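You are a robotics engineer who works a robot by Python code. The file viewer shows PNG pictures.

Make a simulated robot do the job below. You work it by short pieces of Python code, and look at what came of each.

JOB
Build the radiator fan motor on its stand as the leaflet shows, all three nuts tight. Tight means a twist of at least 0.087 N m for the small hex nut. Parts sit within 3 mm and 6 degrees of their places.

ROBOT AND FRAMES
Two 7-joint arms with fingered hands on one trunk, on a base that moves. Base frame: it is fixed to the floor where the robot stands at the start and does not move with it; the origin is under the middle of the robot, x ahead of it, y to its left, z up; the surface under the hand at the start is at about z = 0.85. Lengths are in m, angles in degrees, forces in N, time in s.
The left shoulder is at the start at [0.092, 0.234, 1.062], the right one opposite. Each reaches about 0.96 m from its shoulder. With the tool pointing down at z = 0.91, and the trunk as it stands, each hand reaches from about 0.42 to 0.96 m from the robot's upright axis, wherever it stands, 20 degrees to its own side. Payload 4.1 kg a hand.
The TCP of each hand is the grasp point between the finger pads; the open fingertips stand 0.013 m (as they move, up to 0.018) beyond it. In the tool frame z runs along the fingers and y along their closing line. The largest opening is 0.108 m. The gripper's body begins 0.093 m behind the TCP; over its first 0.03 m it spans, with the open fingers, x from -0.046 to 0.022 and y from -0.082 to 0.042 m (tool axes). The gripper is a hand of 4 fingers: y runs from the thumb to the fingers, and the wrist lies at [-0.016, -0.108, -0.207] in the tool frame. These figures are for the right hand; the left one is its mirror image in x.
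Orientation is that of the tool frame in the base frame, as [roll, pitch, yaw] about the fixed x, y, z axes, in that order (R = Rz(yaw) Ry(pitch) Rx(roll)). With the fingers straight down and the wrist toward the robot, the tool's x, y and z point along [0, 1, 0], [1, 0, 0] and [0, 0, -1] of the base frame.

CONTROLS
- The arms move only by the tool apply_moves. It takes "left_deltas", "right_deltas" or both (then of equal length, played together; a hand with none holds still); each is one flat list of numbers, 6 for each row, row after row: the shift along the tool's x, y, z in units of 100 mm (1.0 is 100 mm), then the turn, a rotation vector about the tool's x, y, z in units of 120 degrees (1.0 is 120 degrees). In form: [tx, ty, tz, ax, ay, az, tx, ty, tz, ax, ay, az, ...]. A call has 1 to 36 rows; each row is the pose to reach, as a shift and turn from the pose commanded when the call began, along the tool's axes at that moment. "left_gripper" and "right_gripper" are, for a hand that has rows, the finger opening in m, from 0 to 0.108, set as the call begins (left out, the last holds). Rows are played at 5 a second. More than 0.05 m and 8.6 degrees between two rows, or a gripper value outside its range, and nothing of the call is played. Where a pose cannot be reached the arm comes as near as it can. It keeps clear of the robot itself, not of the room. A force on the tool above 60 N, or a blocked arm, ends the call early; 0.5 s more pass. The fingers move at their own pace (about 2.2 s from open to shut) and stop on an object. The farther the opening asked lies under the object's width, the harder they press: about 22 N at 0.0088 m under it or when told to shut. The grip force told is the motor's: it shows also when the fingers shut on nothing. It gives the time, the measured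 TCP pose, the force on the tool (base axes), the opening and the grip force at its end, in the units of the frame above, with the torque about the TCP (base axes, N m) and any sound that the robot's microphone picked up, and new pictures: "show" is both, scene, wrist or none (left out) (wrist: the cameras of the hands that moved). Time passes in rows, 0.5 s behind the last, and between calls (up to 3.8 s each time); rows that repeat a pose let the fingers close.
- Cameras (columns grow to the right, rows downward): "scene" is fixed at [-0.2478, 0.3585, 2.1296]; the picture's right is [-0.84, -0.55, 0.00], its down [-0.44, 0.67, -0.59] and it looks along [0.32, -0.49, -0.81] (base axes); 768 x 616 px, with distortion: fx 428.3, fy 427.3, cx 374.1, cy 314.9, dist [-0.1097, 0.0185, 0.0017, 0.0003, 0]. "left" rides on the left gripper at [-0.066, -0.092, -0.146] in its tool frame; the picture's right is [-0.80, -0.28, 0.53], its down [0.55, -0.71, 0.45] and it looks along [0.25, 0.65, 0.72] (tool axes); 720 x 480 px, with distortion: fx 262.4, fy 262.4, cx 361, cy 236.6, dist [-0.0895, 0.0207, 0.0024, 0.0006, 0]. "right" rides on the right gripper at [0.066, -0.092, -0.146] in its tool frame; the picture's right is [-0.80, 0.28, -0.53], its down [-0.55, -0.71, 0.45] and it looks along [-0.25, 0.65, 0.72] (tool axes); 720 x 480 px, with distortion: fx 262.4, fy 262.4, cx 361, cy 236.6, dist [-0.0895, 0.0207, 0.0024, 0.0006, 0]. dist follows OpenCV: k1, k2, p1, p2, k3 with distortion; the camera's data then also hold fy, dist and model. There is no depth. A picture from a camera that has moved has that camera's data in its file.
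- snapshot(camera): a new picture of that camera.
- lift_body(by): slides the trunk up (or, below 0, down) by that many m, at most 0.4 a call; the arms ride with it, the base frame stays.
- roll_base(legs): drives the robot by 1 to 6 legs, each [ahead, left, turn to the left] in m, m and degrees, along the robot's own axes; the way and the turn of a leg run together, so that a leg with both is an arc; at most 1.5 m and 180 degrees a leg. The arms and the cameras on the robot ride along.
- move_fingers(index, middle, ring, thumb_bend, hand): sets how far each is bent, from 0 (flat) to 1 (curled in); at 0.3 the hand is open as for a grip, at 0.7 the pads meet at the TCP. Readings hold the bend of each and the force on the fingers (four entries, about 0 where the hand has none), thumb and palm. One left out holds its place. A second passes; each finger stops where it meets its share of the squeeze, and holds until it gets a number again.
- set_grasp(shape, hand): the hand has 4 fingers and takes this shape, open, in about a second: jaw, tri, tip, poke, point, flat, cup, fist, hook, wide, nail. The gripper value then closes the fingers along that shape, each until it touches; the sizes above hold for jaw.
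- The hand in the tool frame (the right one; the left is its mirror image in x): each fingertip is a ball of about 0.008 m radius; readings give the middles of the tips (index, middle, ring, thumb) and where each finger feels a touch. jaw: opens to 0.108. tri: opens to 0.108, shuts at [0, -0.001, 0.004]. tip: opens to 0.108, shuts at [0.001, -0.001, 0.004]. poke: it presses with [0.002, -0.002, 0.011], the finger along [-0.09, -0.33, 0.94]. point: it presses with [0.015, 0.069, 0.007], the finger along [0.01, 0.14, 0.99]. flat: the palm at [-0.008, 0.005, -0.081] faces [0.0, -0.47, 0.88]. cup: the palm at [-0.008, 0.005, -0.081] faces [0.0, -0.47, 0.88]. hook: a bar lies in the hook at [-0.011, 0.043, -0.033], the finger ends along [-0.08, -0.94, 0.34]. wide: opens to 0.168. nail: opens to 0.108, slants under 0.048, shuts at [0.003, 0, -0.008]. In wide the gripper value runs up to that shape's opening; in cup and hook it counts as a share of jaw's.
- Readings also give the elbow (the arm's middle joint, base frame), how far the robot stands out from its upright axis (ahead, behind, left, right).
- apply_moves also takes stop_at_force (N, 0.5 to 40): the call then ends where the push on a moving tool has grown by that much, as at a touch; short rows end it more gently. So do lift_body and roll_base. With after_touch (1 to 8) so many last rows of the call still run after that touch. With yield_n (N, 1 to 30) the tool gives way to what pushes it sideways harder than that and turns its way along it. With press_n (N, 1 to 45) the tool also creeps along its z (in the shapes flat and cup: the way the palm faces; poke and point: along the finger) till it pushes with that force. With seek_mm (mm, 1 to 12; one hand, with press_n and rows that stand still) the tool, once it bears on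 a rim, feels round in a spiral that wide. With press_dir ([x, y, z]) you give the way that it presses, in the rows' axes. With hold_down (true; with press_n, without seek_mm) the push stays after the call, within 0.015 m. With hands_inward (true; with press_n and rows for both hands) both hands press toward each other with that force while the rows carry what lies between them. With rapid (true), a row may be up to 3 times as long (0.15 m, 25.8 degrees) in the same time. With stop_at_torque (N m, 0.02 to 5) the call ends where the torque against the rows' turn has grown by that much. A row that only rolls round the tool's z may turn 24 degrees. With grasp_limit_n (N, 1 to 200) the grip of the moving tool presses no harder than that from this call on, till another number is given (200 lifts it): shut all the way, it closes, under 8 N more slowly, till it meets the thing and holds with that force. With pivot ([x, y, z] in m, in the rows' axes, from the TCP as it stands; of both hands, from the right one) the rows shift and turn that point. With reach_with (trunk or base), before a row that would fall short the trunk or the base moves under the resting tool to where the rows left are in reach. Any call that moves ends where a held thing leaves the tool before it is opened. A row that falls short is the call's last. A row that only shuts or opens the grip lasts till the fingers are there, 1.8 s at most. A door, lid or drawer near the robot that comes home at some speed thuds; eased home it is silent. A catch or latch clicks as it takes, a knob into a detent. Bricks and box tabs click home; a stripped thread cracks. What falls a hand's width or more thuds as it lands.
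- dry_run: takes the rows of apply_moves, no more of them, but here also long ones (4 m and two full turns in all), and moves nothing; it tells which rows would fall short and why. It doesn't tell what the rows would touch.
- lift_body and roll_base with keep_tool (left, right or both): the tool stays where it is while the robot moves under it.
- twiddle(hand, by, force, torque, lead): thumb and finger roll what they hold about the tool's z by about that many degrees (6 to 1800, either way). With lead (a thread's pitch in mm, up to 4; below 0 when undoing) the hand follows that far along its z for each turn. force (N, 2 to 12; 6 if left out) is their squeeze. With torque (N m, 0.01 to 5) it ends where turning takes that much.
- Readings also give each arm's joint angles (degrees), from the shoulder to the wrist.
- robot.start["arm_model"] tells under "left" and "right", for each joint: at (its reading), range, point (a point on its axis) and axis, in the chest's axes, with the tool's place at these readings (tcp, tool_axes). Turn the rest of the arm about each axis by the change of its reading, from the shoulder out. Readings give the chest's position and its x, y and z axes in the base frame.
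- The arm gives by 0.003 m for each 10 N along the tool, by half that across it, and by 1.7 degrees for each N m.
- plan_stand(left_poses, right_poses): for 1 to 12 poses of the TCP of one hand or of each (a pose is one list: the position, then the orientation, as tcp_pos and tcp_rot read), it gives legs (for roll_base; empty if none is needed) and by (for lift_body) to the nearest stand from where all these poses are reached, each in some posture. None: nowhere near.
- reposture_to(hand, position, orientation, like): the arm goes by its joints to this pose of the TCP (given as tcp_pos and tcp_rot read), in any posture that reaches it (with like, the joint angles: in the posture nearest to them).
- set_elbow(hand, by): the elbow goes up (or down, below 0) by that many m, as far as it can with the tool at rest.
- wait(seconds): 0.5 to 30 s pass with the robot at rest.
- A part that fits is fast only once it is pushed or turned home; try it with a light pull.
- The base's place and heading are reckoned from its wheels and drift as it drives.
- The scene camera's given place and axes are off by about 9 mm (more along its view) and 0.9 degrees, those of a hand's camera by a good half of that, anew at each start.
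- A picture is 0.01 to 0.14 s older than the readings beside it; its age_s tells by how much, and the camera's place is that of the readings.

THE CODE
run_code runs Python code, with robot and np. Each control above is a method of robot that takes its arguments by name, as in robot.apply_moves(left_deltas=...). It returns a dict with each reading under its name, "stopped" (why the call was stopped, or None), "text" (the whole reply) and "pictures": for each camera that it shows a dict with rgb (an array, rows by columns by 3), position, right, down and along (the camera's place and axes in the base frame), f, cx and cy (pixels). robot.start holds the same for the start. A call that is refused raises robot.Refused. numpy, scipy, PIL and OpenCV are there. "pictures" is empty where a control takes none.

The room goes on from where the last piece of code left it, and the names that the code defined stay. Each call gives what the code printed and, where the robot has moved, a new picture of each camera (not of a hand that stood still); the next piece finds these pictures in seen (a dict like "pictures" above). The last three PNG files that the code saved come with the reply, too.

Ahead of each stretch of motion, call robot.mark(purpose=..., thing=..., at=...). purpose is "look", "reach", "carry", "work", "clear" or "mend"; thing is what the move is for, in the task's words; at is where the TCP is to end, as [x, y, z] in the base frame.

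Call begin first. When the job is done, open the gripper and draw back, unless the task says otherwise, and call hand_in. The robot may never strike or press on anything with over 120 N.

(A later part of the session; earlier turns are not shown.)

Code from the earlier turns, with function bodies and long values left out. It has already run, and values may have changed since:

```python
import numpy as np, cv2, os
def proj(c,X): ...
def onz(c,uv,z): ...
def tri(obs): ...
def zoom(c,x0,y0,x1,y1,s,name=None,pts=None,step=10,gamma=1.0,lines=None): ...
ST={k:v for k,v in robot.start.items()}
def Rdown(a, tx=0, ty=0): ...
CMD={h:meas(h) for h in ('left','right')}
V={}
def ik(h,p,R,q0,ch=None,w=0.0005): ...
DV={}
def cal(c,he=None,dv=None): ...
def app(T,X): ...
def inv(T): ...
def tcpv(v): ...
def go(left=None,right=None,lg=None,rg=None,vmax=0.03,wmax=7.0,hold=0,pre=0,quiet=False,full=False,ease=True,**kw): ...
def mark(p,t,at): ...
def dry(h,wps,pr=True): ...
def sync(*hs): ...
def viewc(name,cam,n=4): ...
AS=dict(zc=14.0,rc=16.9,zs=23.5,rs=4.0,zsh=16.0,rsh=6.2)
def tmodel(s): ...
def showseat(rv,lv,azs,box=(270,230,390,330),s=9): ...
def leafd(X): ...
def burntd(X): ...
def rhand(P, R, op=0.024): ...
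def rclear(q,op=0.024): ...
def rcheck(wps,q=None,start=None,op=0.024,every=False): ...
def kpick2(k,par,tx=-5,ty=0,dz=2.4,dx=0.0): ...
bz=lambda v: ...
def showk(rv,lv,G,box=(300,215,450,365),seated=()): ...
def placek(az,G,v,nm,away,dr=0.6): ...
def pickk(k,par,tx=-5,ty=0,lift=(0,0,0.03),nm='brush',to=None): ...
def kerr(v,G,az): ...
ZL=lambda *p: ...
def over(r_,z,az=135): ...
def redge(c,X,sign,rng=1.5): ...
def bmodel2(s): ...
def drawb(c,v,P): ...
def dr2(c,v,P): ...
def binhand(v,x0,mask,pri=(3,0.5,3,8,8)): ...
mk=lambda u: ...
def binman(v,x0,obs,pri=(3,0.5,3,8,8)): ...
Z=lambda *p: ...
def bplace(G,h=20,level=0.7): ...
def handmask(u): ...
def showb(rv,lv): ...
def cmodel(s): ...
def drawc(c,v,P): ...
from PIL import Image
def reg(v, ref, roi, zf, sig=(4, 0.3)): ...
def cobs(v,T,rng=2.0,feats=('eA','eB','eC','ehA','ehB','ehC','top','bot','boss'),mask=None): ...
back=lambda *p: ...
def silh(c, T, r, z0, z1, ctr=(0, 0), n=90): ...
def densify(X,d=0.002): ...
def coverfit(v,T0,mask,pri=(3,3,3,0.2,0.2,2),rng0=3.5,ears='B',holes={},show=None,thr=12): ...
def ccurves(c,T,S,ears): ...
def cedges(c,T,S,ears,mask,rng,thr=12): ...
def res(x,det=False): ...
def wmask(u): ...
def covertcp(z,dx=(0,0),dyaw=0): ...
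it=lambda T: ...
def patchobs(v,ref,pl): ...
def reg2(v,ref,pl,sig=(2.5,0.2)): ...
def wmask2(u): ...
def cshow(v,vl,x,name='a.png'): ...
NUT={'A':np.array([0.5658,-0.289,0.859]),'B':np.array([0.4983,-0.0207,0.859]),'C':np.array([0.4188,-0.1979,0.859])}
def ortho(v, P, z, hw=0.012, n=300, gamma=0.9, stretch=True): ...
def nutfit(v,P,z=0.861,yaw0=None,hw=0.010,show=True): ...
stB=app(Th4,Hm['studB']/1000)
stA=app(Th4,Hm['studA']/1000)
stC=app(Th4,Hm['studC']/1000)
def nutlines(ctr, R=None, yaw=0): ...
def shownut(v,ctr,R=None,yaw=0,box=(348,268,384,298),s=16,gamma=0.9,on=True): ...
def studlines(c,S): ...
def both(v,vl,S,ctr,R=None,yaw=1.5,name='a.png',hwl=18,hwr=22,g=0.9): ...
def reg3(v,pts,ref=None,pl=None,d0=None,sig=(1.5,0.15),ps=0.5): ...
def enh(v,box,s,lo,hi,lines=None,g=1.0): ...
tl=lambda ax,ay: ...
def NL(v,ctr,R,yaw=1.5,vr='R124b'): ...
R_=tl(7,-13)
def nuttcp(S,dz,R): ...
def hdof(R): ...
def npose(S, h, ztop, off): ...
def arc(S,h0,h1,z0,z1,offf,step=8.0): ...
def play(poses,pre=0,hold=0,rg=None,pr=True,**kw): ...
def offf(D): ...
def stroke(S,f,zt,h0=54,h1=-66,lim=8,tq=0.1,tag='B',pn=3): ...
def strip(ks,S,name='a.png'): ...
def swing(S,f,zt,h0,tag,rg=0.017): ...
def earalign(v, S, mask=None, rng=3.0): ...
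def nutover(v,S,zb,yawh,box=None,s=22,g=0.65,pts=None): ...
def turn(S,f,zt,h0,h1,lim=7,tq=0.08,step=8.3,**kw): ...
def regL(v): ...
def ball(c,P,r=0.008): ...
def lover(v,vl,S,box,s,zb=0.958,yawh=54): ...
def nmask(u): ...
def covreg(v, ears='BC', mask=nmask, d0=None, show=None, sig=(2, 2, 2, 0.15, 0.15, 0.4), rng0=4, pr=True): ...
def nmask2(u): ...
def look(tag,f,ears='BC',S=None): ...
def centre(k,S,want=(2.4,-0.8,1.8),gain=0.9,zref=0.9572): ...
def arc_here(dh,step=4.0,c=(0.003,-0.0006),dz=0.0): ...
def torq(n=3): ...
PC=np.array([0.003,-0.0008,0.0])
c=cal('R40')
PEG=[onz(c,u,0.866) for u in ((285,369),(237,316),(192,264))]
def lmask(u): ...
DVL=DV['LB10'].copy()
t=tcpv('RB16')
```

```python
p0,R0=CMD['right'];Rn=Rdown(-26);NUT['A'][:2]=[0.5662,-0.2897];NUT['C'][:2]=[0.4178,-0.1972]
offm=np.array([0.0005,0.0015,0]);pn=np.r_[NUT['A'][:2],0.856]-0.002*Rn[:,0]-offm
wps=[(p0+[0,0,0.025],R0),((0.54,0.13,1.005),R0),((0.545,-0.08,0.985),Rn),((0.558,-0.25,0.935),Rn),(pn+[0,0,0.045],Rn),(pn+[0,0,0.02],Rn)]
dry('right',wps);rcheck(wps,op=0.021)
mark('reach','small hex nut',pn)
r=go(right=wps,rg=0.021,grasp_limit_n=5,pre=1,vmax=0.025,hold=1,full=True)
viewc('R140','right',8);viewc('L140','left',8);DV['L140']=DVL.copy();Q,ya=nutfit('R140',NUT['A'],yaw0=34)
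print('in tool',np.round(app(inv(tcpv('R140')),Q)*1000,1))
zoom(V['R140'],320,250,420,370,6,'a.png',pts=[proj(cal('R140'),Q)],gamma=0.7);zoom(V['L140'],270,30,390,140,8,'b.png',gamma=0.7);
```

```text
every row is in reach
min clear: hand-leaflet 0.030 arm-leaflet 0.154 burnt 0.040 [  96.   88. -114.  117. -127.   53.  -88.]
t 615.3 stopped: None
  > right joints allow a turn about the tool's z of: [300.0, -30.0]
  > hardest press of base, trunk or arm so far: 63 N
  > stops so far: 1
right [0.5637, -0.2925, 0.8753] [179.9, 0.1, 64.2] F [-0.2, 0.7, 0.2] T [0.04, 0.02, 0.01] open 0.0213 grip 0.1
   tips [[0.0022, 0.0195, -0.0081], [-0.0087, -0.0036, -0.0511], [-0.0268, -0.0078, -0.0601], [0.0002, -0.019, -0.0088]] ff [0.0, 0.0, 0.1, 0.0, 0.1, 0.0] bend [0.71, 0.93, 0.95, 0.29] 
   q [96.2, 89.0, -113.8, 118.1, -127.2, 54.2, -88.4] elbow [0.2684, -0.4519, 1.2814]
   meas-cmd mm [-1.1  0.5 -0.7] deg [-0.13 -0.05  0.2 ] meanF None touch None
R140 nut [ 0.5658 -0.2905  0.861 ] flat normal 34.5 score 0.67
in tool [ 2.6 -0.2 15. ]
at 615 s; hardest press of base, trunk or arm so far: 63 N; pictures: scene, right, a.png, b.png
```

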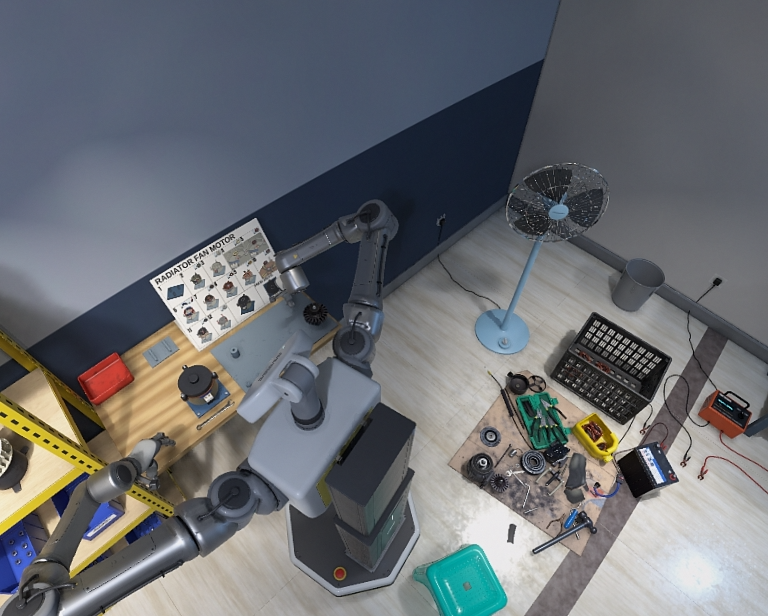

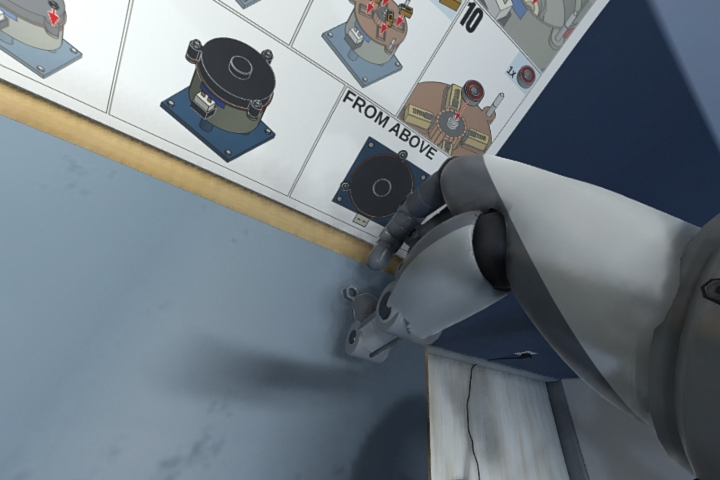

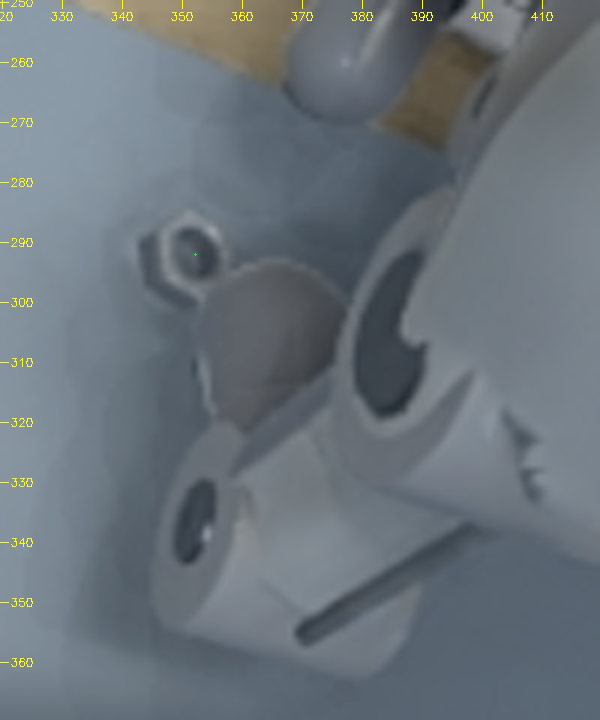

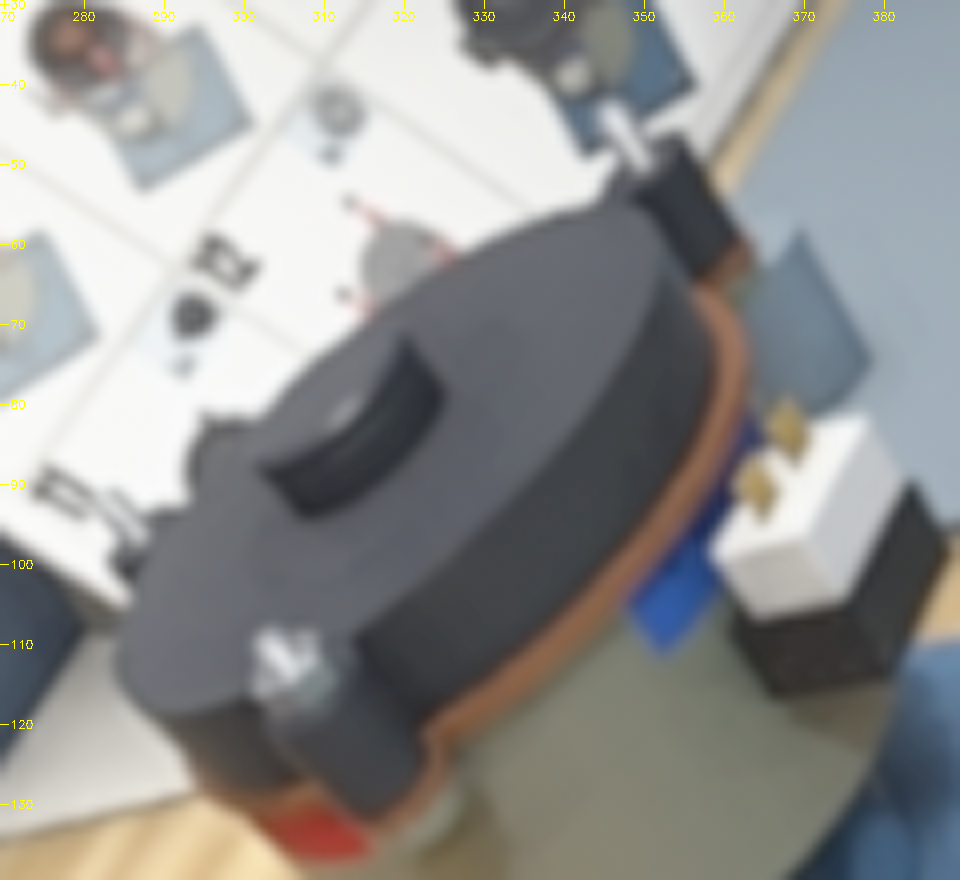

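```python
pn=np.r_[Q[:2],0.856]-0.0023*Rn[:,0]+0.0003*Rn[:,1]
r=go(right=[(pn+[0,0,0.0048],Rn)],vmax=0.005,quiet=True)
r=go(right=[CMD['right']],hold=4,press_n=3,full=True);sync('right');print(CMD['right'][0])
viewc('R141','right',8);Q1,ya=nutfit('R141',Q,z=CMD['right'][0][2]+0.005,yaw0=34)
print('in tool',np.round(app(inv(tcpv('R141')),Q1)*1000,1))
Image.fromarray(np.hstack([shownut('R141',app(inv(tcpv('R141')),Q1)*1000,box=(345,260,390,305),s=14),shownut('R121',(2.5,-0.2,-5),box=(345,260,390,305),s=14)])).save('c.png')
```

```text
t 617.8 stopped: None
  > right joints allow a turn about the tool's z of: [300.0, -30.0]
  > hardest press of base, trunk or arm so far: 63 N
  > stops so far: 1
right [0.5659, -0.2922, 0.8576] [179.9, 0.1, 64.2] F [-0.2, -0.2, 1.7] T [0.04, 0.01, 0.0] open 0.0216 grip 0.0
   tips [[0.0025, 0.018, -0.0077], [-0.0087, -0.0036, -0.0511], [-0.0268, -0.0078, -0.0601], [0.0002, -0.019, -0.0088]] ff [0.2, 0.1, 0.1, 0.1, 0.8, 0.1] bend [0.71, 0.93, 0.95, 0.29] 
   q [93.5, 87.2, -113.6, 117.4, -130.1, 53.5, -85.5] elbow [0.277, -0.4495, 1.2707]
   meas-cmd mm [0. 0. 0.] deg [0. 0. 0.] meanF [-0.15, -0.2, 0.14] touch [[0.0063, 0.0156, 0.0012], None, None, [0.0056, -0.0148, 0.0013]]
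[ 0.5649 -0.2925  0.856 ]
R141 nut [ 0.5647 -0.2905  0.861 ] flat normal 32.4 score 0.68
in tool [ 1.7 -1.1 -5. ]
at 618 s; hardest press of base, trunk or arm so far: 63 N; pictures: scene, right, c.png
```

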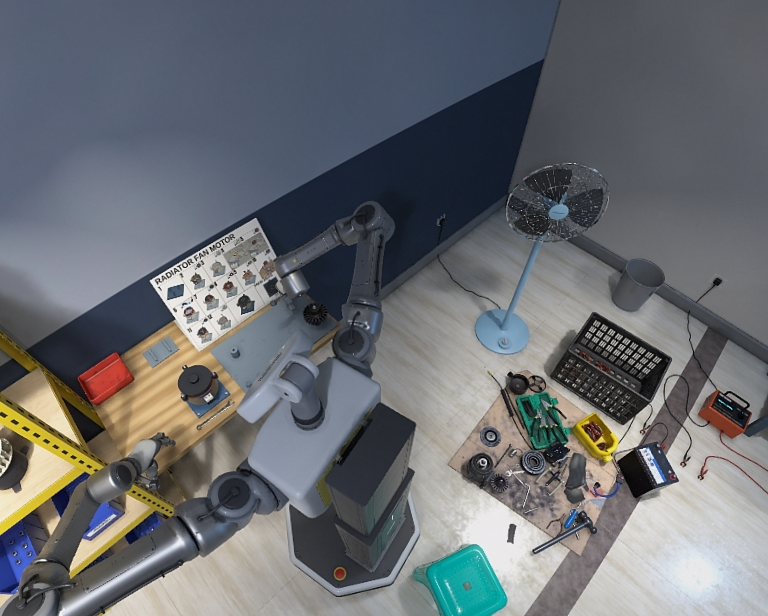

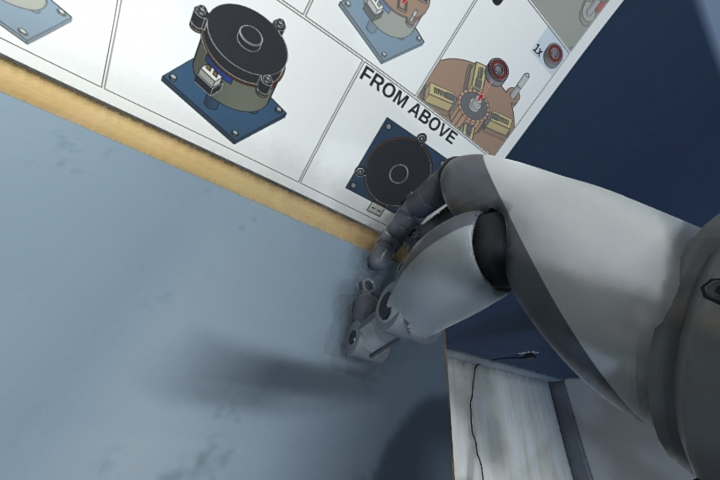

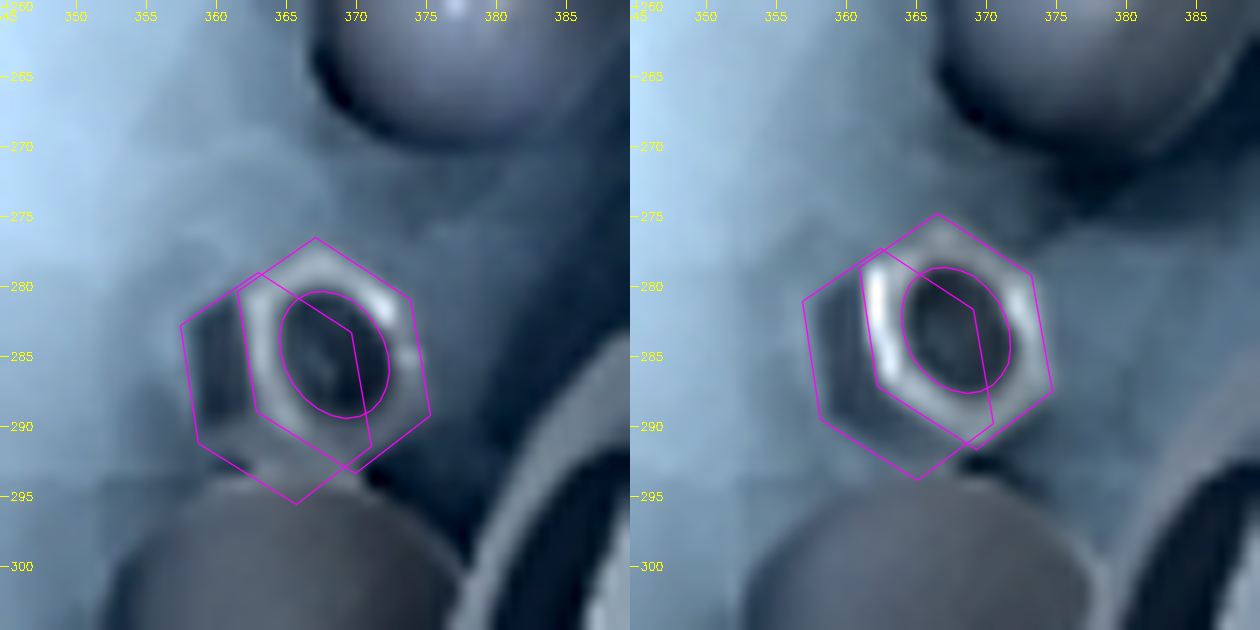

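```python
r=go(right=[CMD['right']],hold=5,rg=0,grasp_limit_n=5,press_n=3,full=True);sync('right')
viewc('R142','right',8)
if r['right_opening']>0.0015 and min(r['right_finger forces'][0],r['right_finger forces'][4])>1.5:
    mark('carry','small hex nut',stC+[0,0,0.002])
    p0,R0=CMD['right'];r=go(right=[(p0+[0,0,0.032],R0)],vmax=0.008,ease=False,full=True)
viewc('R143','right',16)
Image.fromarray(np.hstack([shownut(v_,(2.8,-0.6,-1.4),R_,on=False) for v_ in ('R142','R143','R123')])).save('d.png')
```

```text
t 619.9 stopped: None
  > right joints allow a turn about the tool's z of: [300.0, -30.0]
  > hardest press of base, trunk or arm so far: 63 N
  > stops so far: 1
right [0.5655, -0.2921, 0.8579] [179.9, 0.1, 64.2] F [-0.2, 0.4, 3.2] T [0.01, -0.01, 0.0] open 0.0048 grip 5.0
   tips [[0.0027, 0.01, -0.0074], [-0.0087, -0.0031, -0.0614], [-0.0268, -0.0065, -0.0697], [0.002, -0.0104, -0.0087]] ff [5.1, 0.1, 0.0, 0.0, 4.7, 0.0] bend [0.73, 1.0, 1.0, 0.28] 
   q [93.5, 87.2, -113.6, 117.5, -130.1, 53.5, -85.5] elbow [0.276, -0.4474, 1.271]
   meas-cmd mm [0. 0. 0.] deg [0. 0. 0.] meanF [-0.02, -0.18, 2.71] touch [[0.0017, 0.0059, -0.0026], None, None, [0.0001, -0.0041, -0.0026]]
t 621.4 stopped: None
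  > right joints allow a turn about the tool's z of: [300.0, -30.0]
  > hardest press of base, trunk or arm so far: 63 N
  > stops so far: 1
right [0.566, -0.2929, 0.8877] [179.9, 0.1, 64.2] F [1.0, 0.4, -0.7] T [0.01, 0.0, 0.0] open 0.0039 grip 4.8
   tips [[0.0027, 0.01, -0.0074], [-0.0086, -0.0028, -0.0626], [-0.0268, -0.0065, -0.0697], [0.0022, -0.0087, -0.0091]] ff [3.8, 0.1, 0.0, 0.0, 3.7, 0.1] bend [0.73, 1.0, 1.0, 0.29] 
   q [96.6, 89.9, -112.6, 118.1, -125.5, 55.0, -90.3] elbow [0.2629, -0.4535, 1.2796]
   meas-cmd mm [ 1.1 -0.3  0.7] deg [-0.13 -0.05  0.2 ] meanF None touch [[-0.0001, 0.006, -0.0013], None, None, [-0.0004, -0.004, -0.0016]]
at 621 s; hardest press of base, trunk or arm so far: 63 N; pictures: scene, right, d.png
```

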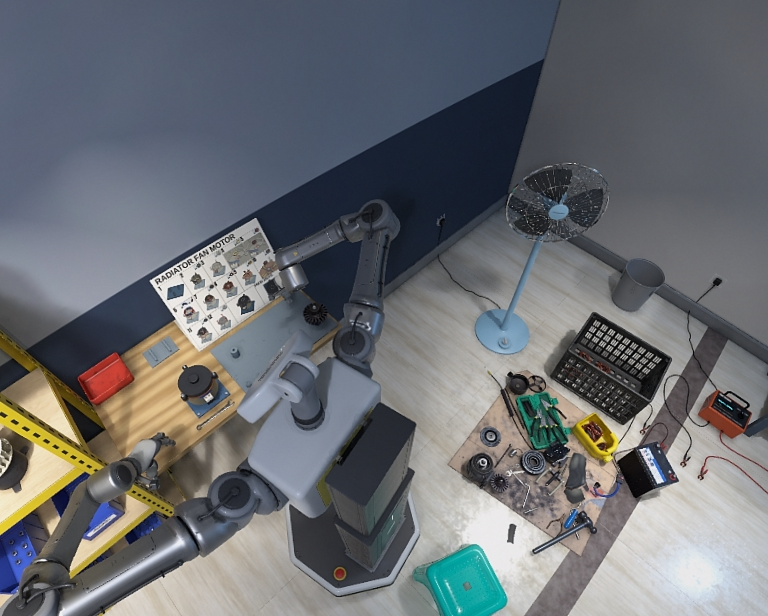

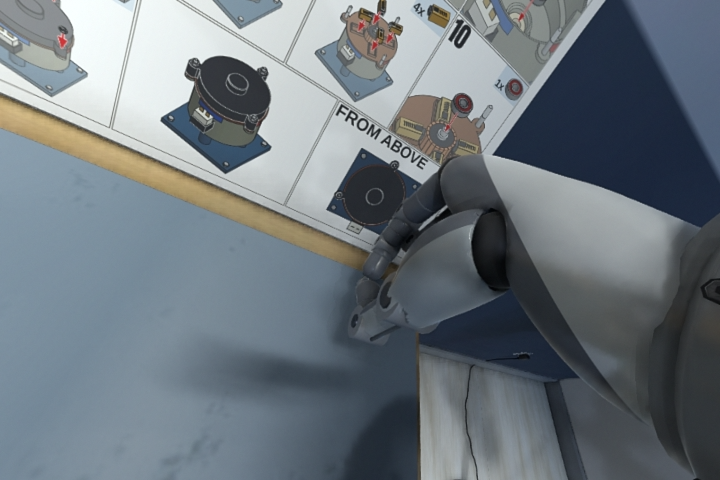

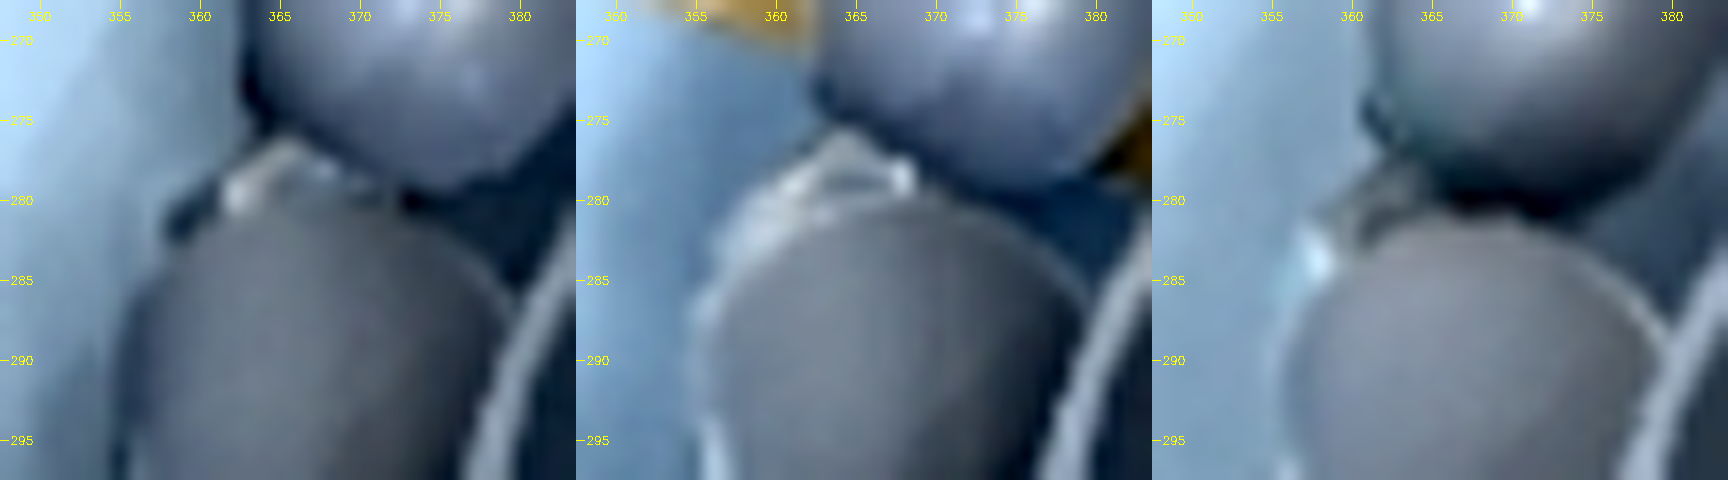

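```python
ct=(1.7,0.9,-3.5)
Image.fromarray(np.hstack([shownut('R142',(1.7,0.7,-5),None),shownut('R143',ct,None),shownut('R143',ct,tl(3,-6))])).save('d.png')
nin=np.array([0.0014,0.0007,0.0015]);Rc_=Rdown(45)
pb=stC+[0,0,0.008]-Rc_@nin-np.array([0.001,0.0012,-0.001])
p0,R0=CMD['right']
wps=[(p0+[-0.004,0.01,0.04],R0),((0.56,-0.18,0.975),Rdown(-15)),((0.59,0.02,0.998),Rdown(22)),(pb+[-0.003,-0.018,0.014],Rdown(43)),(pb,Rc_)]
dry('right',wps);q=rcheck(wps,op=0.005)
for hd in (50,45,30,0,-30,-60,-90,-110,-125,-135):
    q,e=ik('right',stC+[0,0,-0.006],Rdown(hd),q);print(hd,np.round(q),'%.1f'%e,np.round(rclear(q),3))
r=go(right=wps,vmax=0.022,hold=2,full=True)
viewc('R144','right',16);viewc('L144','left',16);DV['L144']=DVL.copy()
covreg('R144',ears='ABC',mask=nmask2,d0=[1,1.2,-1,0,0,0],show=((220,180,460,420),4,'b.png'))
both('R144','L144',stC,ct,None,yaw=0,g=0.8)
```

```text
every row is in reach
min clear: hand-leaflet 0.053 arm-leaflet 0.170 burnt 0.055 [ 103.   48.  -96.   99.  -92.   40. -147.]
50 [ 100.   47.  -95.   97.  -90.   38. -155.] 0.0 [0.136 0.185 0.243]
45 [ 101.   47.  -96.   99.  -95.   39. -145.] 0.0 [0.135 0.191 0.252]
30 [ 104.   45.  -96.  102. -106.   48. -120.] 0.0 [0.131 0.206 0.268]
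0 [ 108.   37.  -97.  101. -110.   67.  -86.] 0.0 [0.122 0.231 0.297]
-30 [ 110.   29.  -99.   93. -102.   83.  -63.] 0.0 [0.126 0.245 0.316]
-60 [110.  22. -99.  80. -91.  96. -45.] 0.0 [0.126 0.246 0.32 ]
-90 [ 107.   17. -100.   65.  -80.  106.  -28.] 0.0 [0.132 0.223 0.311]
-110 [ 104.   15. -100.   56.  -72.  111.  -15.] 0.0 [0.137 0.2   0.299]
-125 [102.  14. -99.  50. -66. 114.  -4.] 0.0 [0.142 0.181 0.288]
-135 [ 101.   14. -100.   47.  -61.  114.    3.] 0.0 [0.14  0.166 0.283]
t 627.5 stopped: None
  > right joints allow a turn about the tool's z of: [360.0, -10.0]
  > hardest press of base, trunk or arm so far: 63 N
  > stops so far: 1
right [0.6158, 0.1331, 0.9784] [179.8, 0.0, 134.7] F [0.0, -0.1, -0.2] T [-0.01, -0.02, 0.03] open 0.0038 grip 5.5
   tips [[0.0027, 0.01, -0.0074], [-0.0086, -0.0028, -0.0626], [-0.0268, -0.0065, -0.0697], [0.0022, -0.0087, -0.0091]] ff [3.6, 0.1, 0.0, 0.1, 3.6, 0.1] bend [0.73, 1.0, 1.0, 0.29] 
   q [103.4, 48.5, -96.5, 100.5, -93.7, 39.3, -144.9] elbow [0.4524, -0.2532, 1.2987]
   meas-cmd mm [ 0.6 -0.1  1.4] deg [ 0.14 -0.14 -0.3 ] meanF [-0.57, 0.03, -0.16] touch [[0.0005, 0.007, -0.0014], None, None, [-0.0008, -0.0041, -0.0009]]
n117 0.08/0.23; n27 -0.09/0.31; n27 -0.01/0.35; n37 -0.03/0.23; n17 -0.13/0.22; 
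 R144 [ 1.28  1.45 -1.55 -0.05 -0.08  0.1 ] sd z 0.15 true z 0.9754 meas 0.9784 ear top in tool [[1.4, 0.3, 18.2]]
nut underside - stud top (mm) [0.21 0.6  7.45]
at 628 s; hardest press of base, trunk or arm so far: 63 N; pictures: scene, right, d.png, b.png, a.png
```

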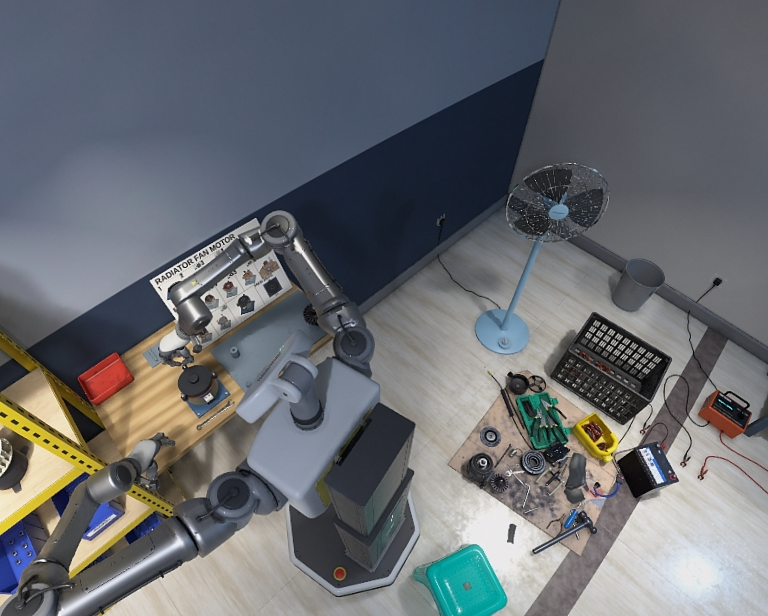

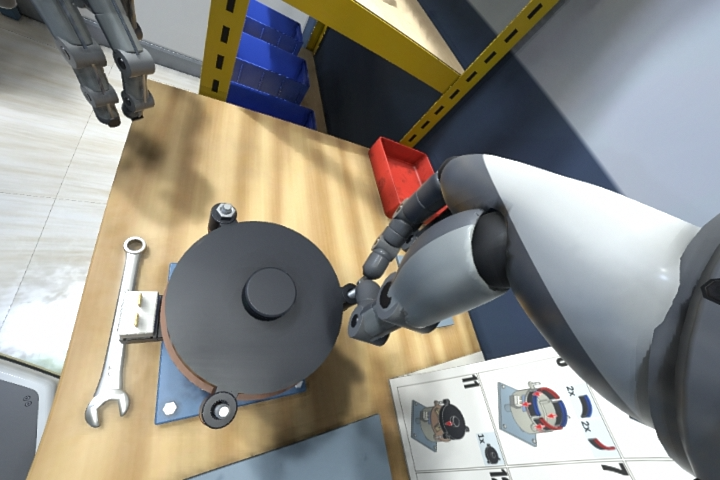

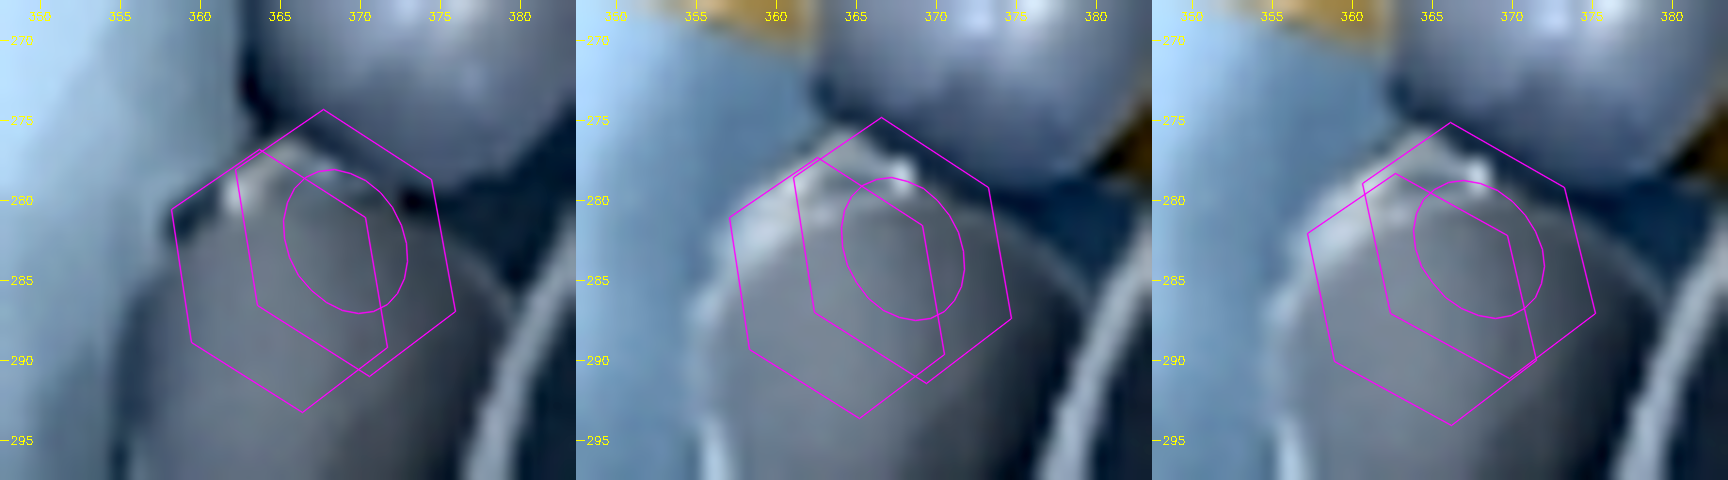

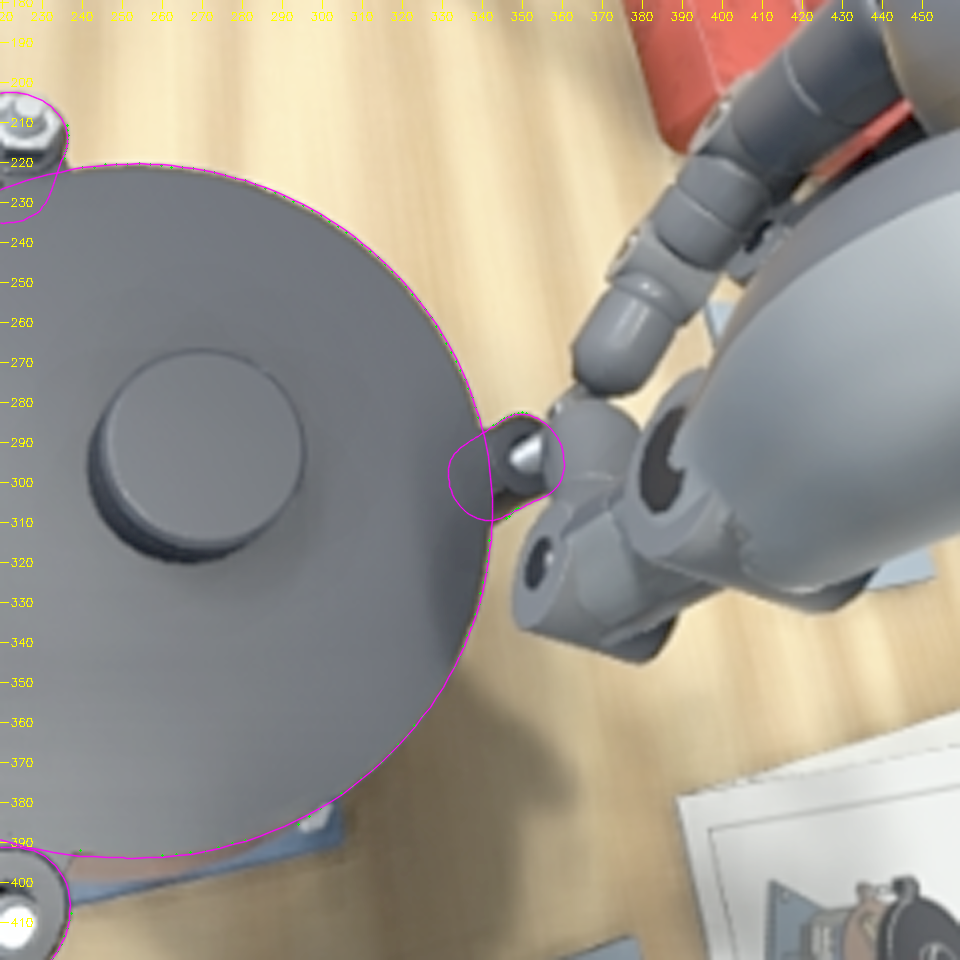

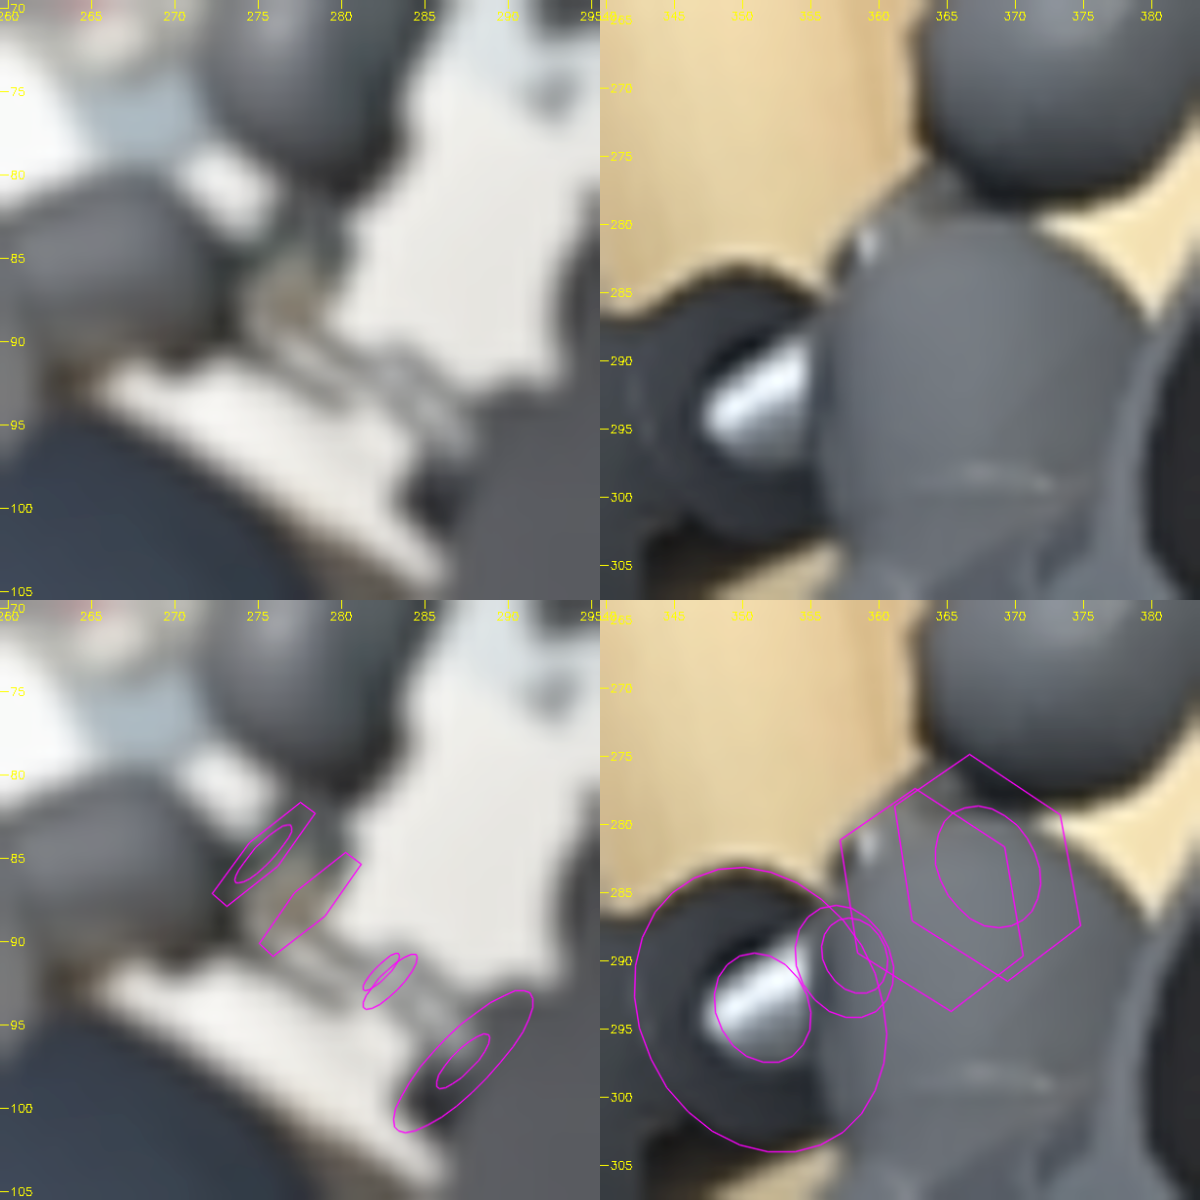

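```python
p0,R0=CMD['right'];ct=(2.3,1.1,-2.0);Rt_=tl(5,-13)
r=go(right=[(p0+R0@np.array([0,-0.0010,0.0042]),R0)],vmax=0.003,hold=2,full=True)
viewc('R145','right',16);viewc('L145','left',16);DV['L145']=DVL.copy()
covreg('R145',ears='ABC',mask=nmask2,d0=DV['R144'])
both('R145','L145',stC,ct,Rt_,yaw=0,g=0.8)
```

```text
t 629.3 stopped: None
  > right joints allow a turn about the tool's z of: [360.0, -10.0]
  > hardest press of base, trunk or arm so far: 63 N
  > stops so far: 1
right [0.6155, 0.1327, 0.9737] [179.8, 0.0, 134.7] F [0.2, -0.7, 0.2] T [-0.01, 0.0, 0.01] open 0.0038 grip 4.7
   tips [[0.0027, 0.01, -0.0074], [-0.0086, -0.0028, -0.0626], [-0.0268, -0.0065, -0.0697], [0.0022, -0.0087, -0.0091]] ff [3.7, 0.0, 0.0, 0.0, 3.6, 0.0] bend [0.73, 1.0, 1.0, 0.29] 
   q [103.1, 48.5, -96.7, 100.6, -94.3, 39.1, -144.5] elbow [0.4524, -0.2572, 1.2939]
   meas-cmd mm [1.  0.2 0.9] deg [ 0.14 -0.14 -0.3 ] meanF [-0.21, 0.02, 0.02] touch [[-0.0002, 0.0063, -0.0014], None, None, [0.0, -0.0041, -0.0007]]
n121 0.13/0.26; n34 0.14/0.20; n37 -0.37/0.50; n38 -0.04/0.24; n10 -0.26/0.14; 
 R145 [ 1.82  1.43 -1.23 -0.04 -0.22  0.14] sd z 0.15 true z 0.9716 meas 0.9737 ear top in tool [[1.9, 0.9, 14.4]]
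nut underside - stud top (mm) [ 0.26 -0.66  2.22]
at 629 s; hardest press of base, trunk or arm so far: 63 N; pictures: scene, right, a.png
```

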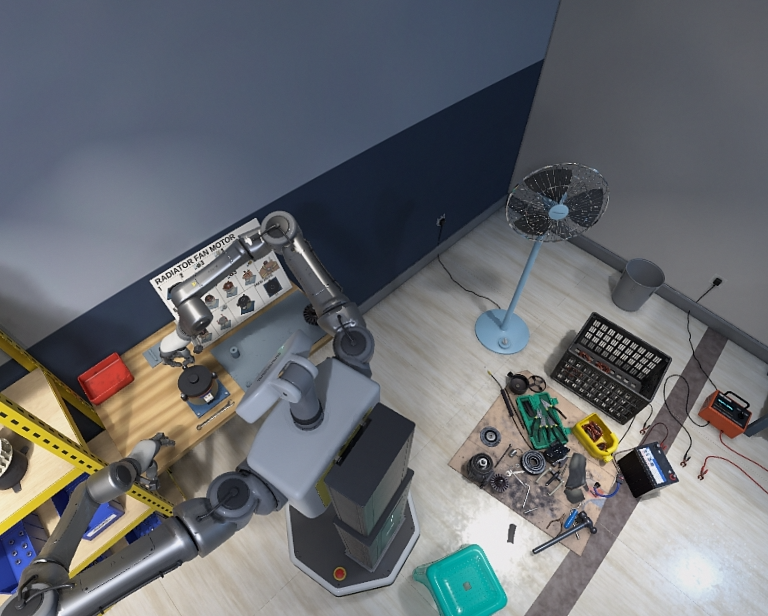

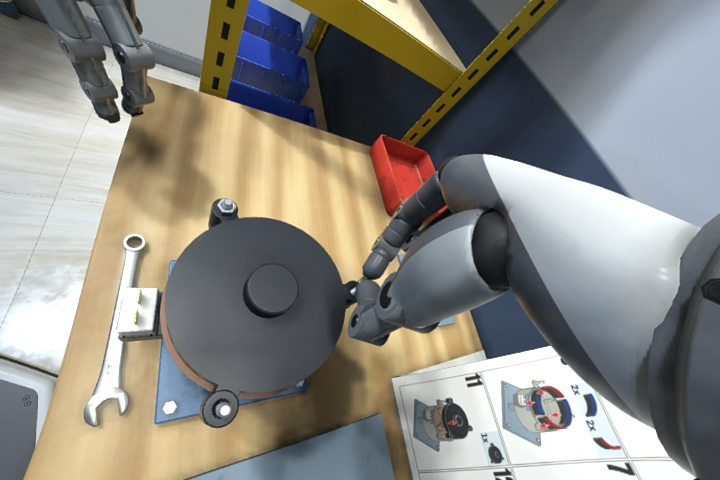

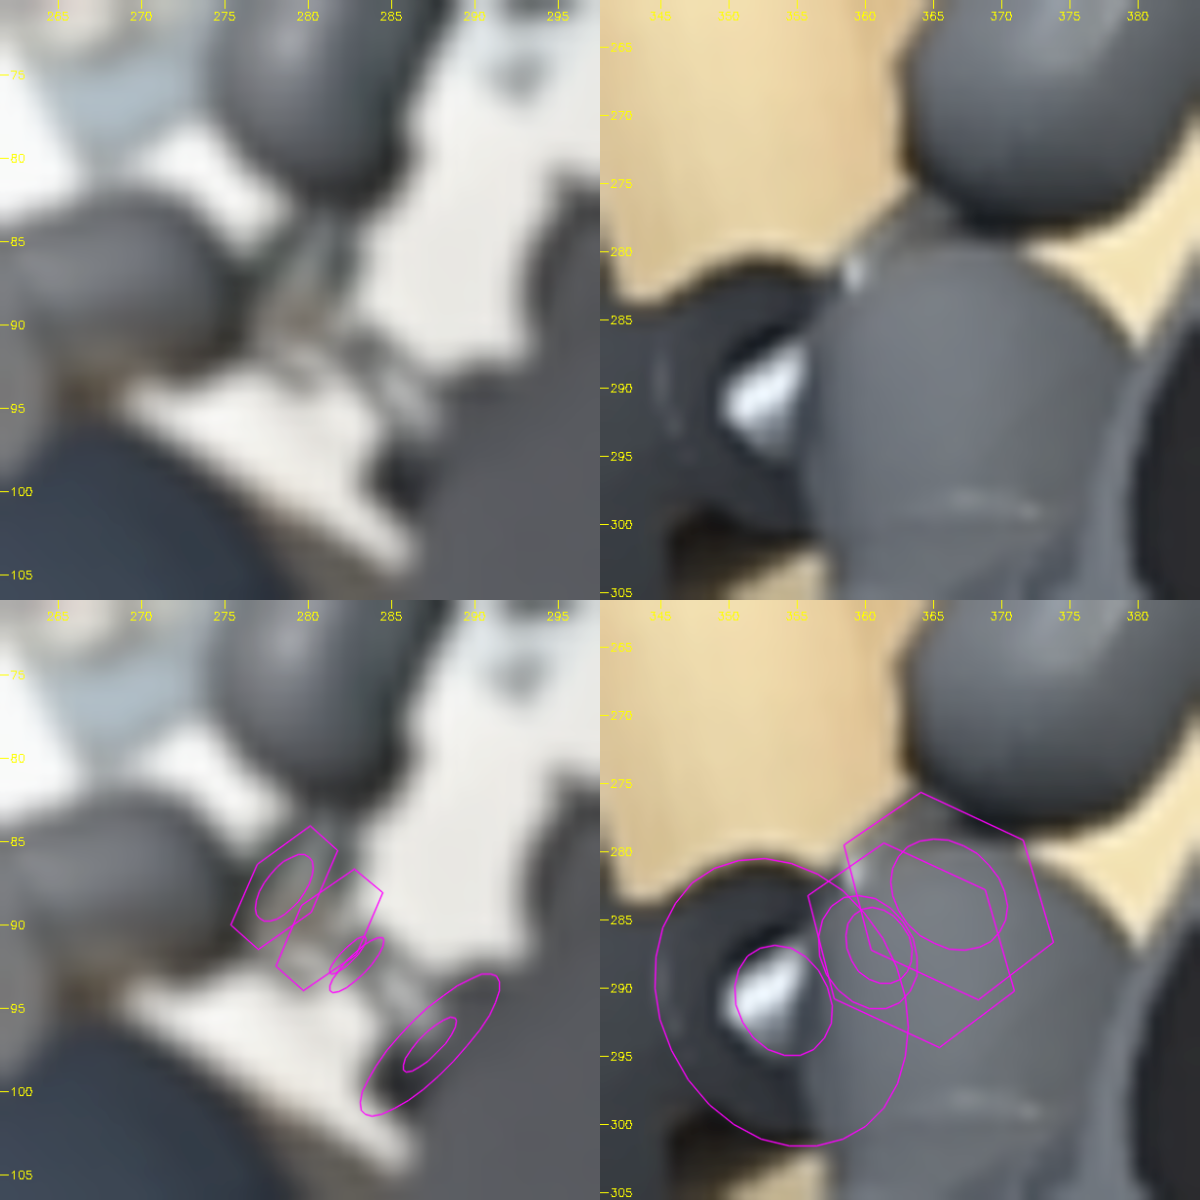

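```python
import inspect
print(stA,stB,stC,PC,NUT)
Image.fromarray(np.hstack([V['R145']['rgb'] if isinstance(V['R145'],dict) else V['R145'],V['L145']['rgb'] if isinstance(V['L145'],dict) else V['L145']]).astype(np.uint8)).save('a1.png')
```

```text
[0.5197 0.1005 0.9664] [0.5431 0.208  0.9664] [0.6157 0.1359 0.9665] [ 0.003  -0.0008  0.    ] {'A': array([ 0.5662, -0.2897,  0.859 ]), 'B': array([ 0.4983, -0.0207,  0.859 ]), 'C': array([ 0.4178, -0.1972,  0.859 ])}
at 629 s; hardest press of base, trunk or arm so far: 63 N; pictures: a1.png
```

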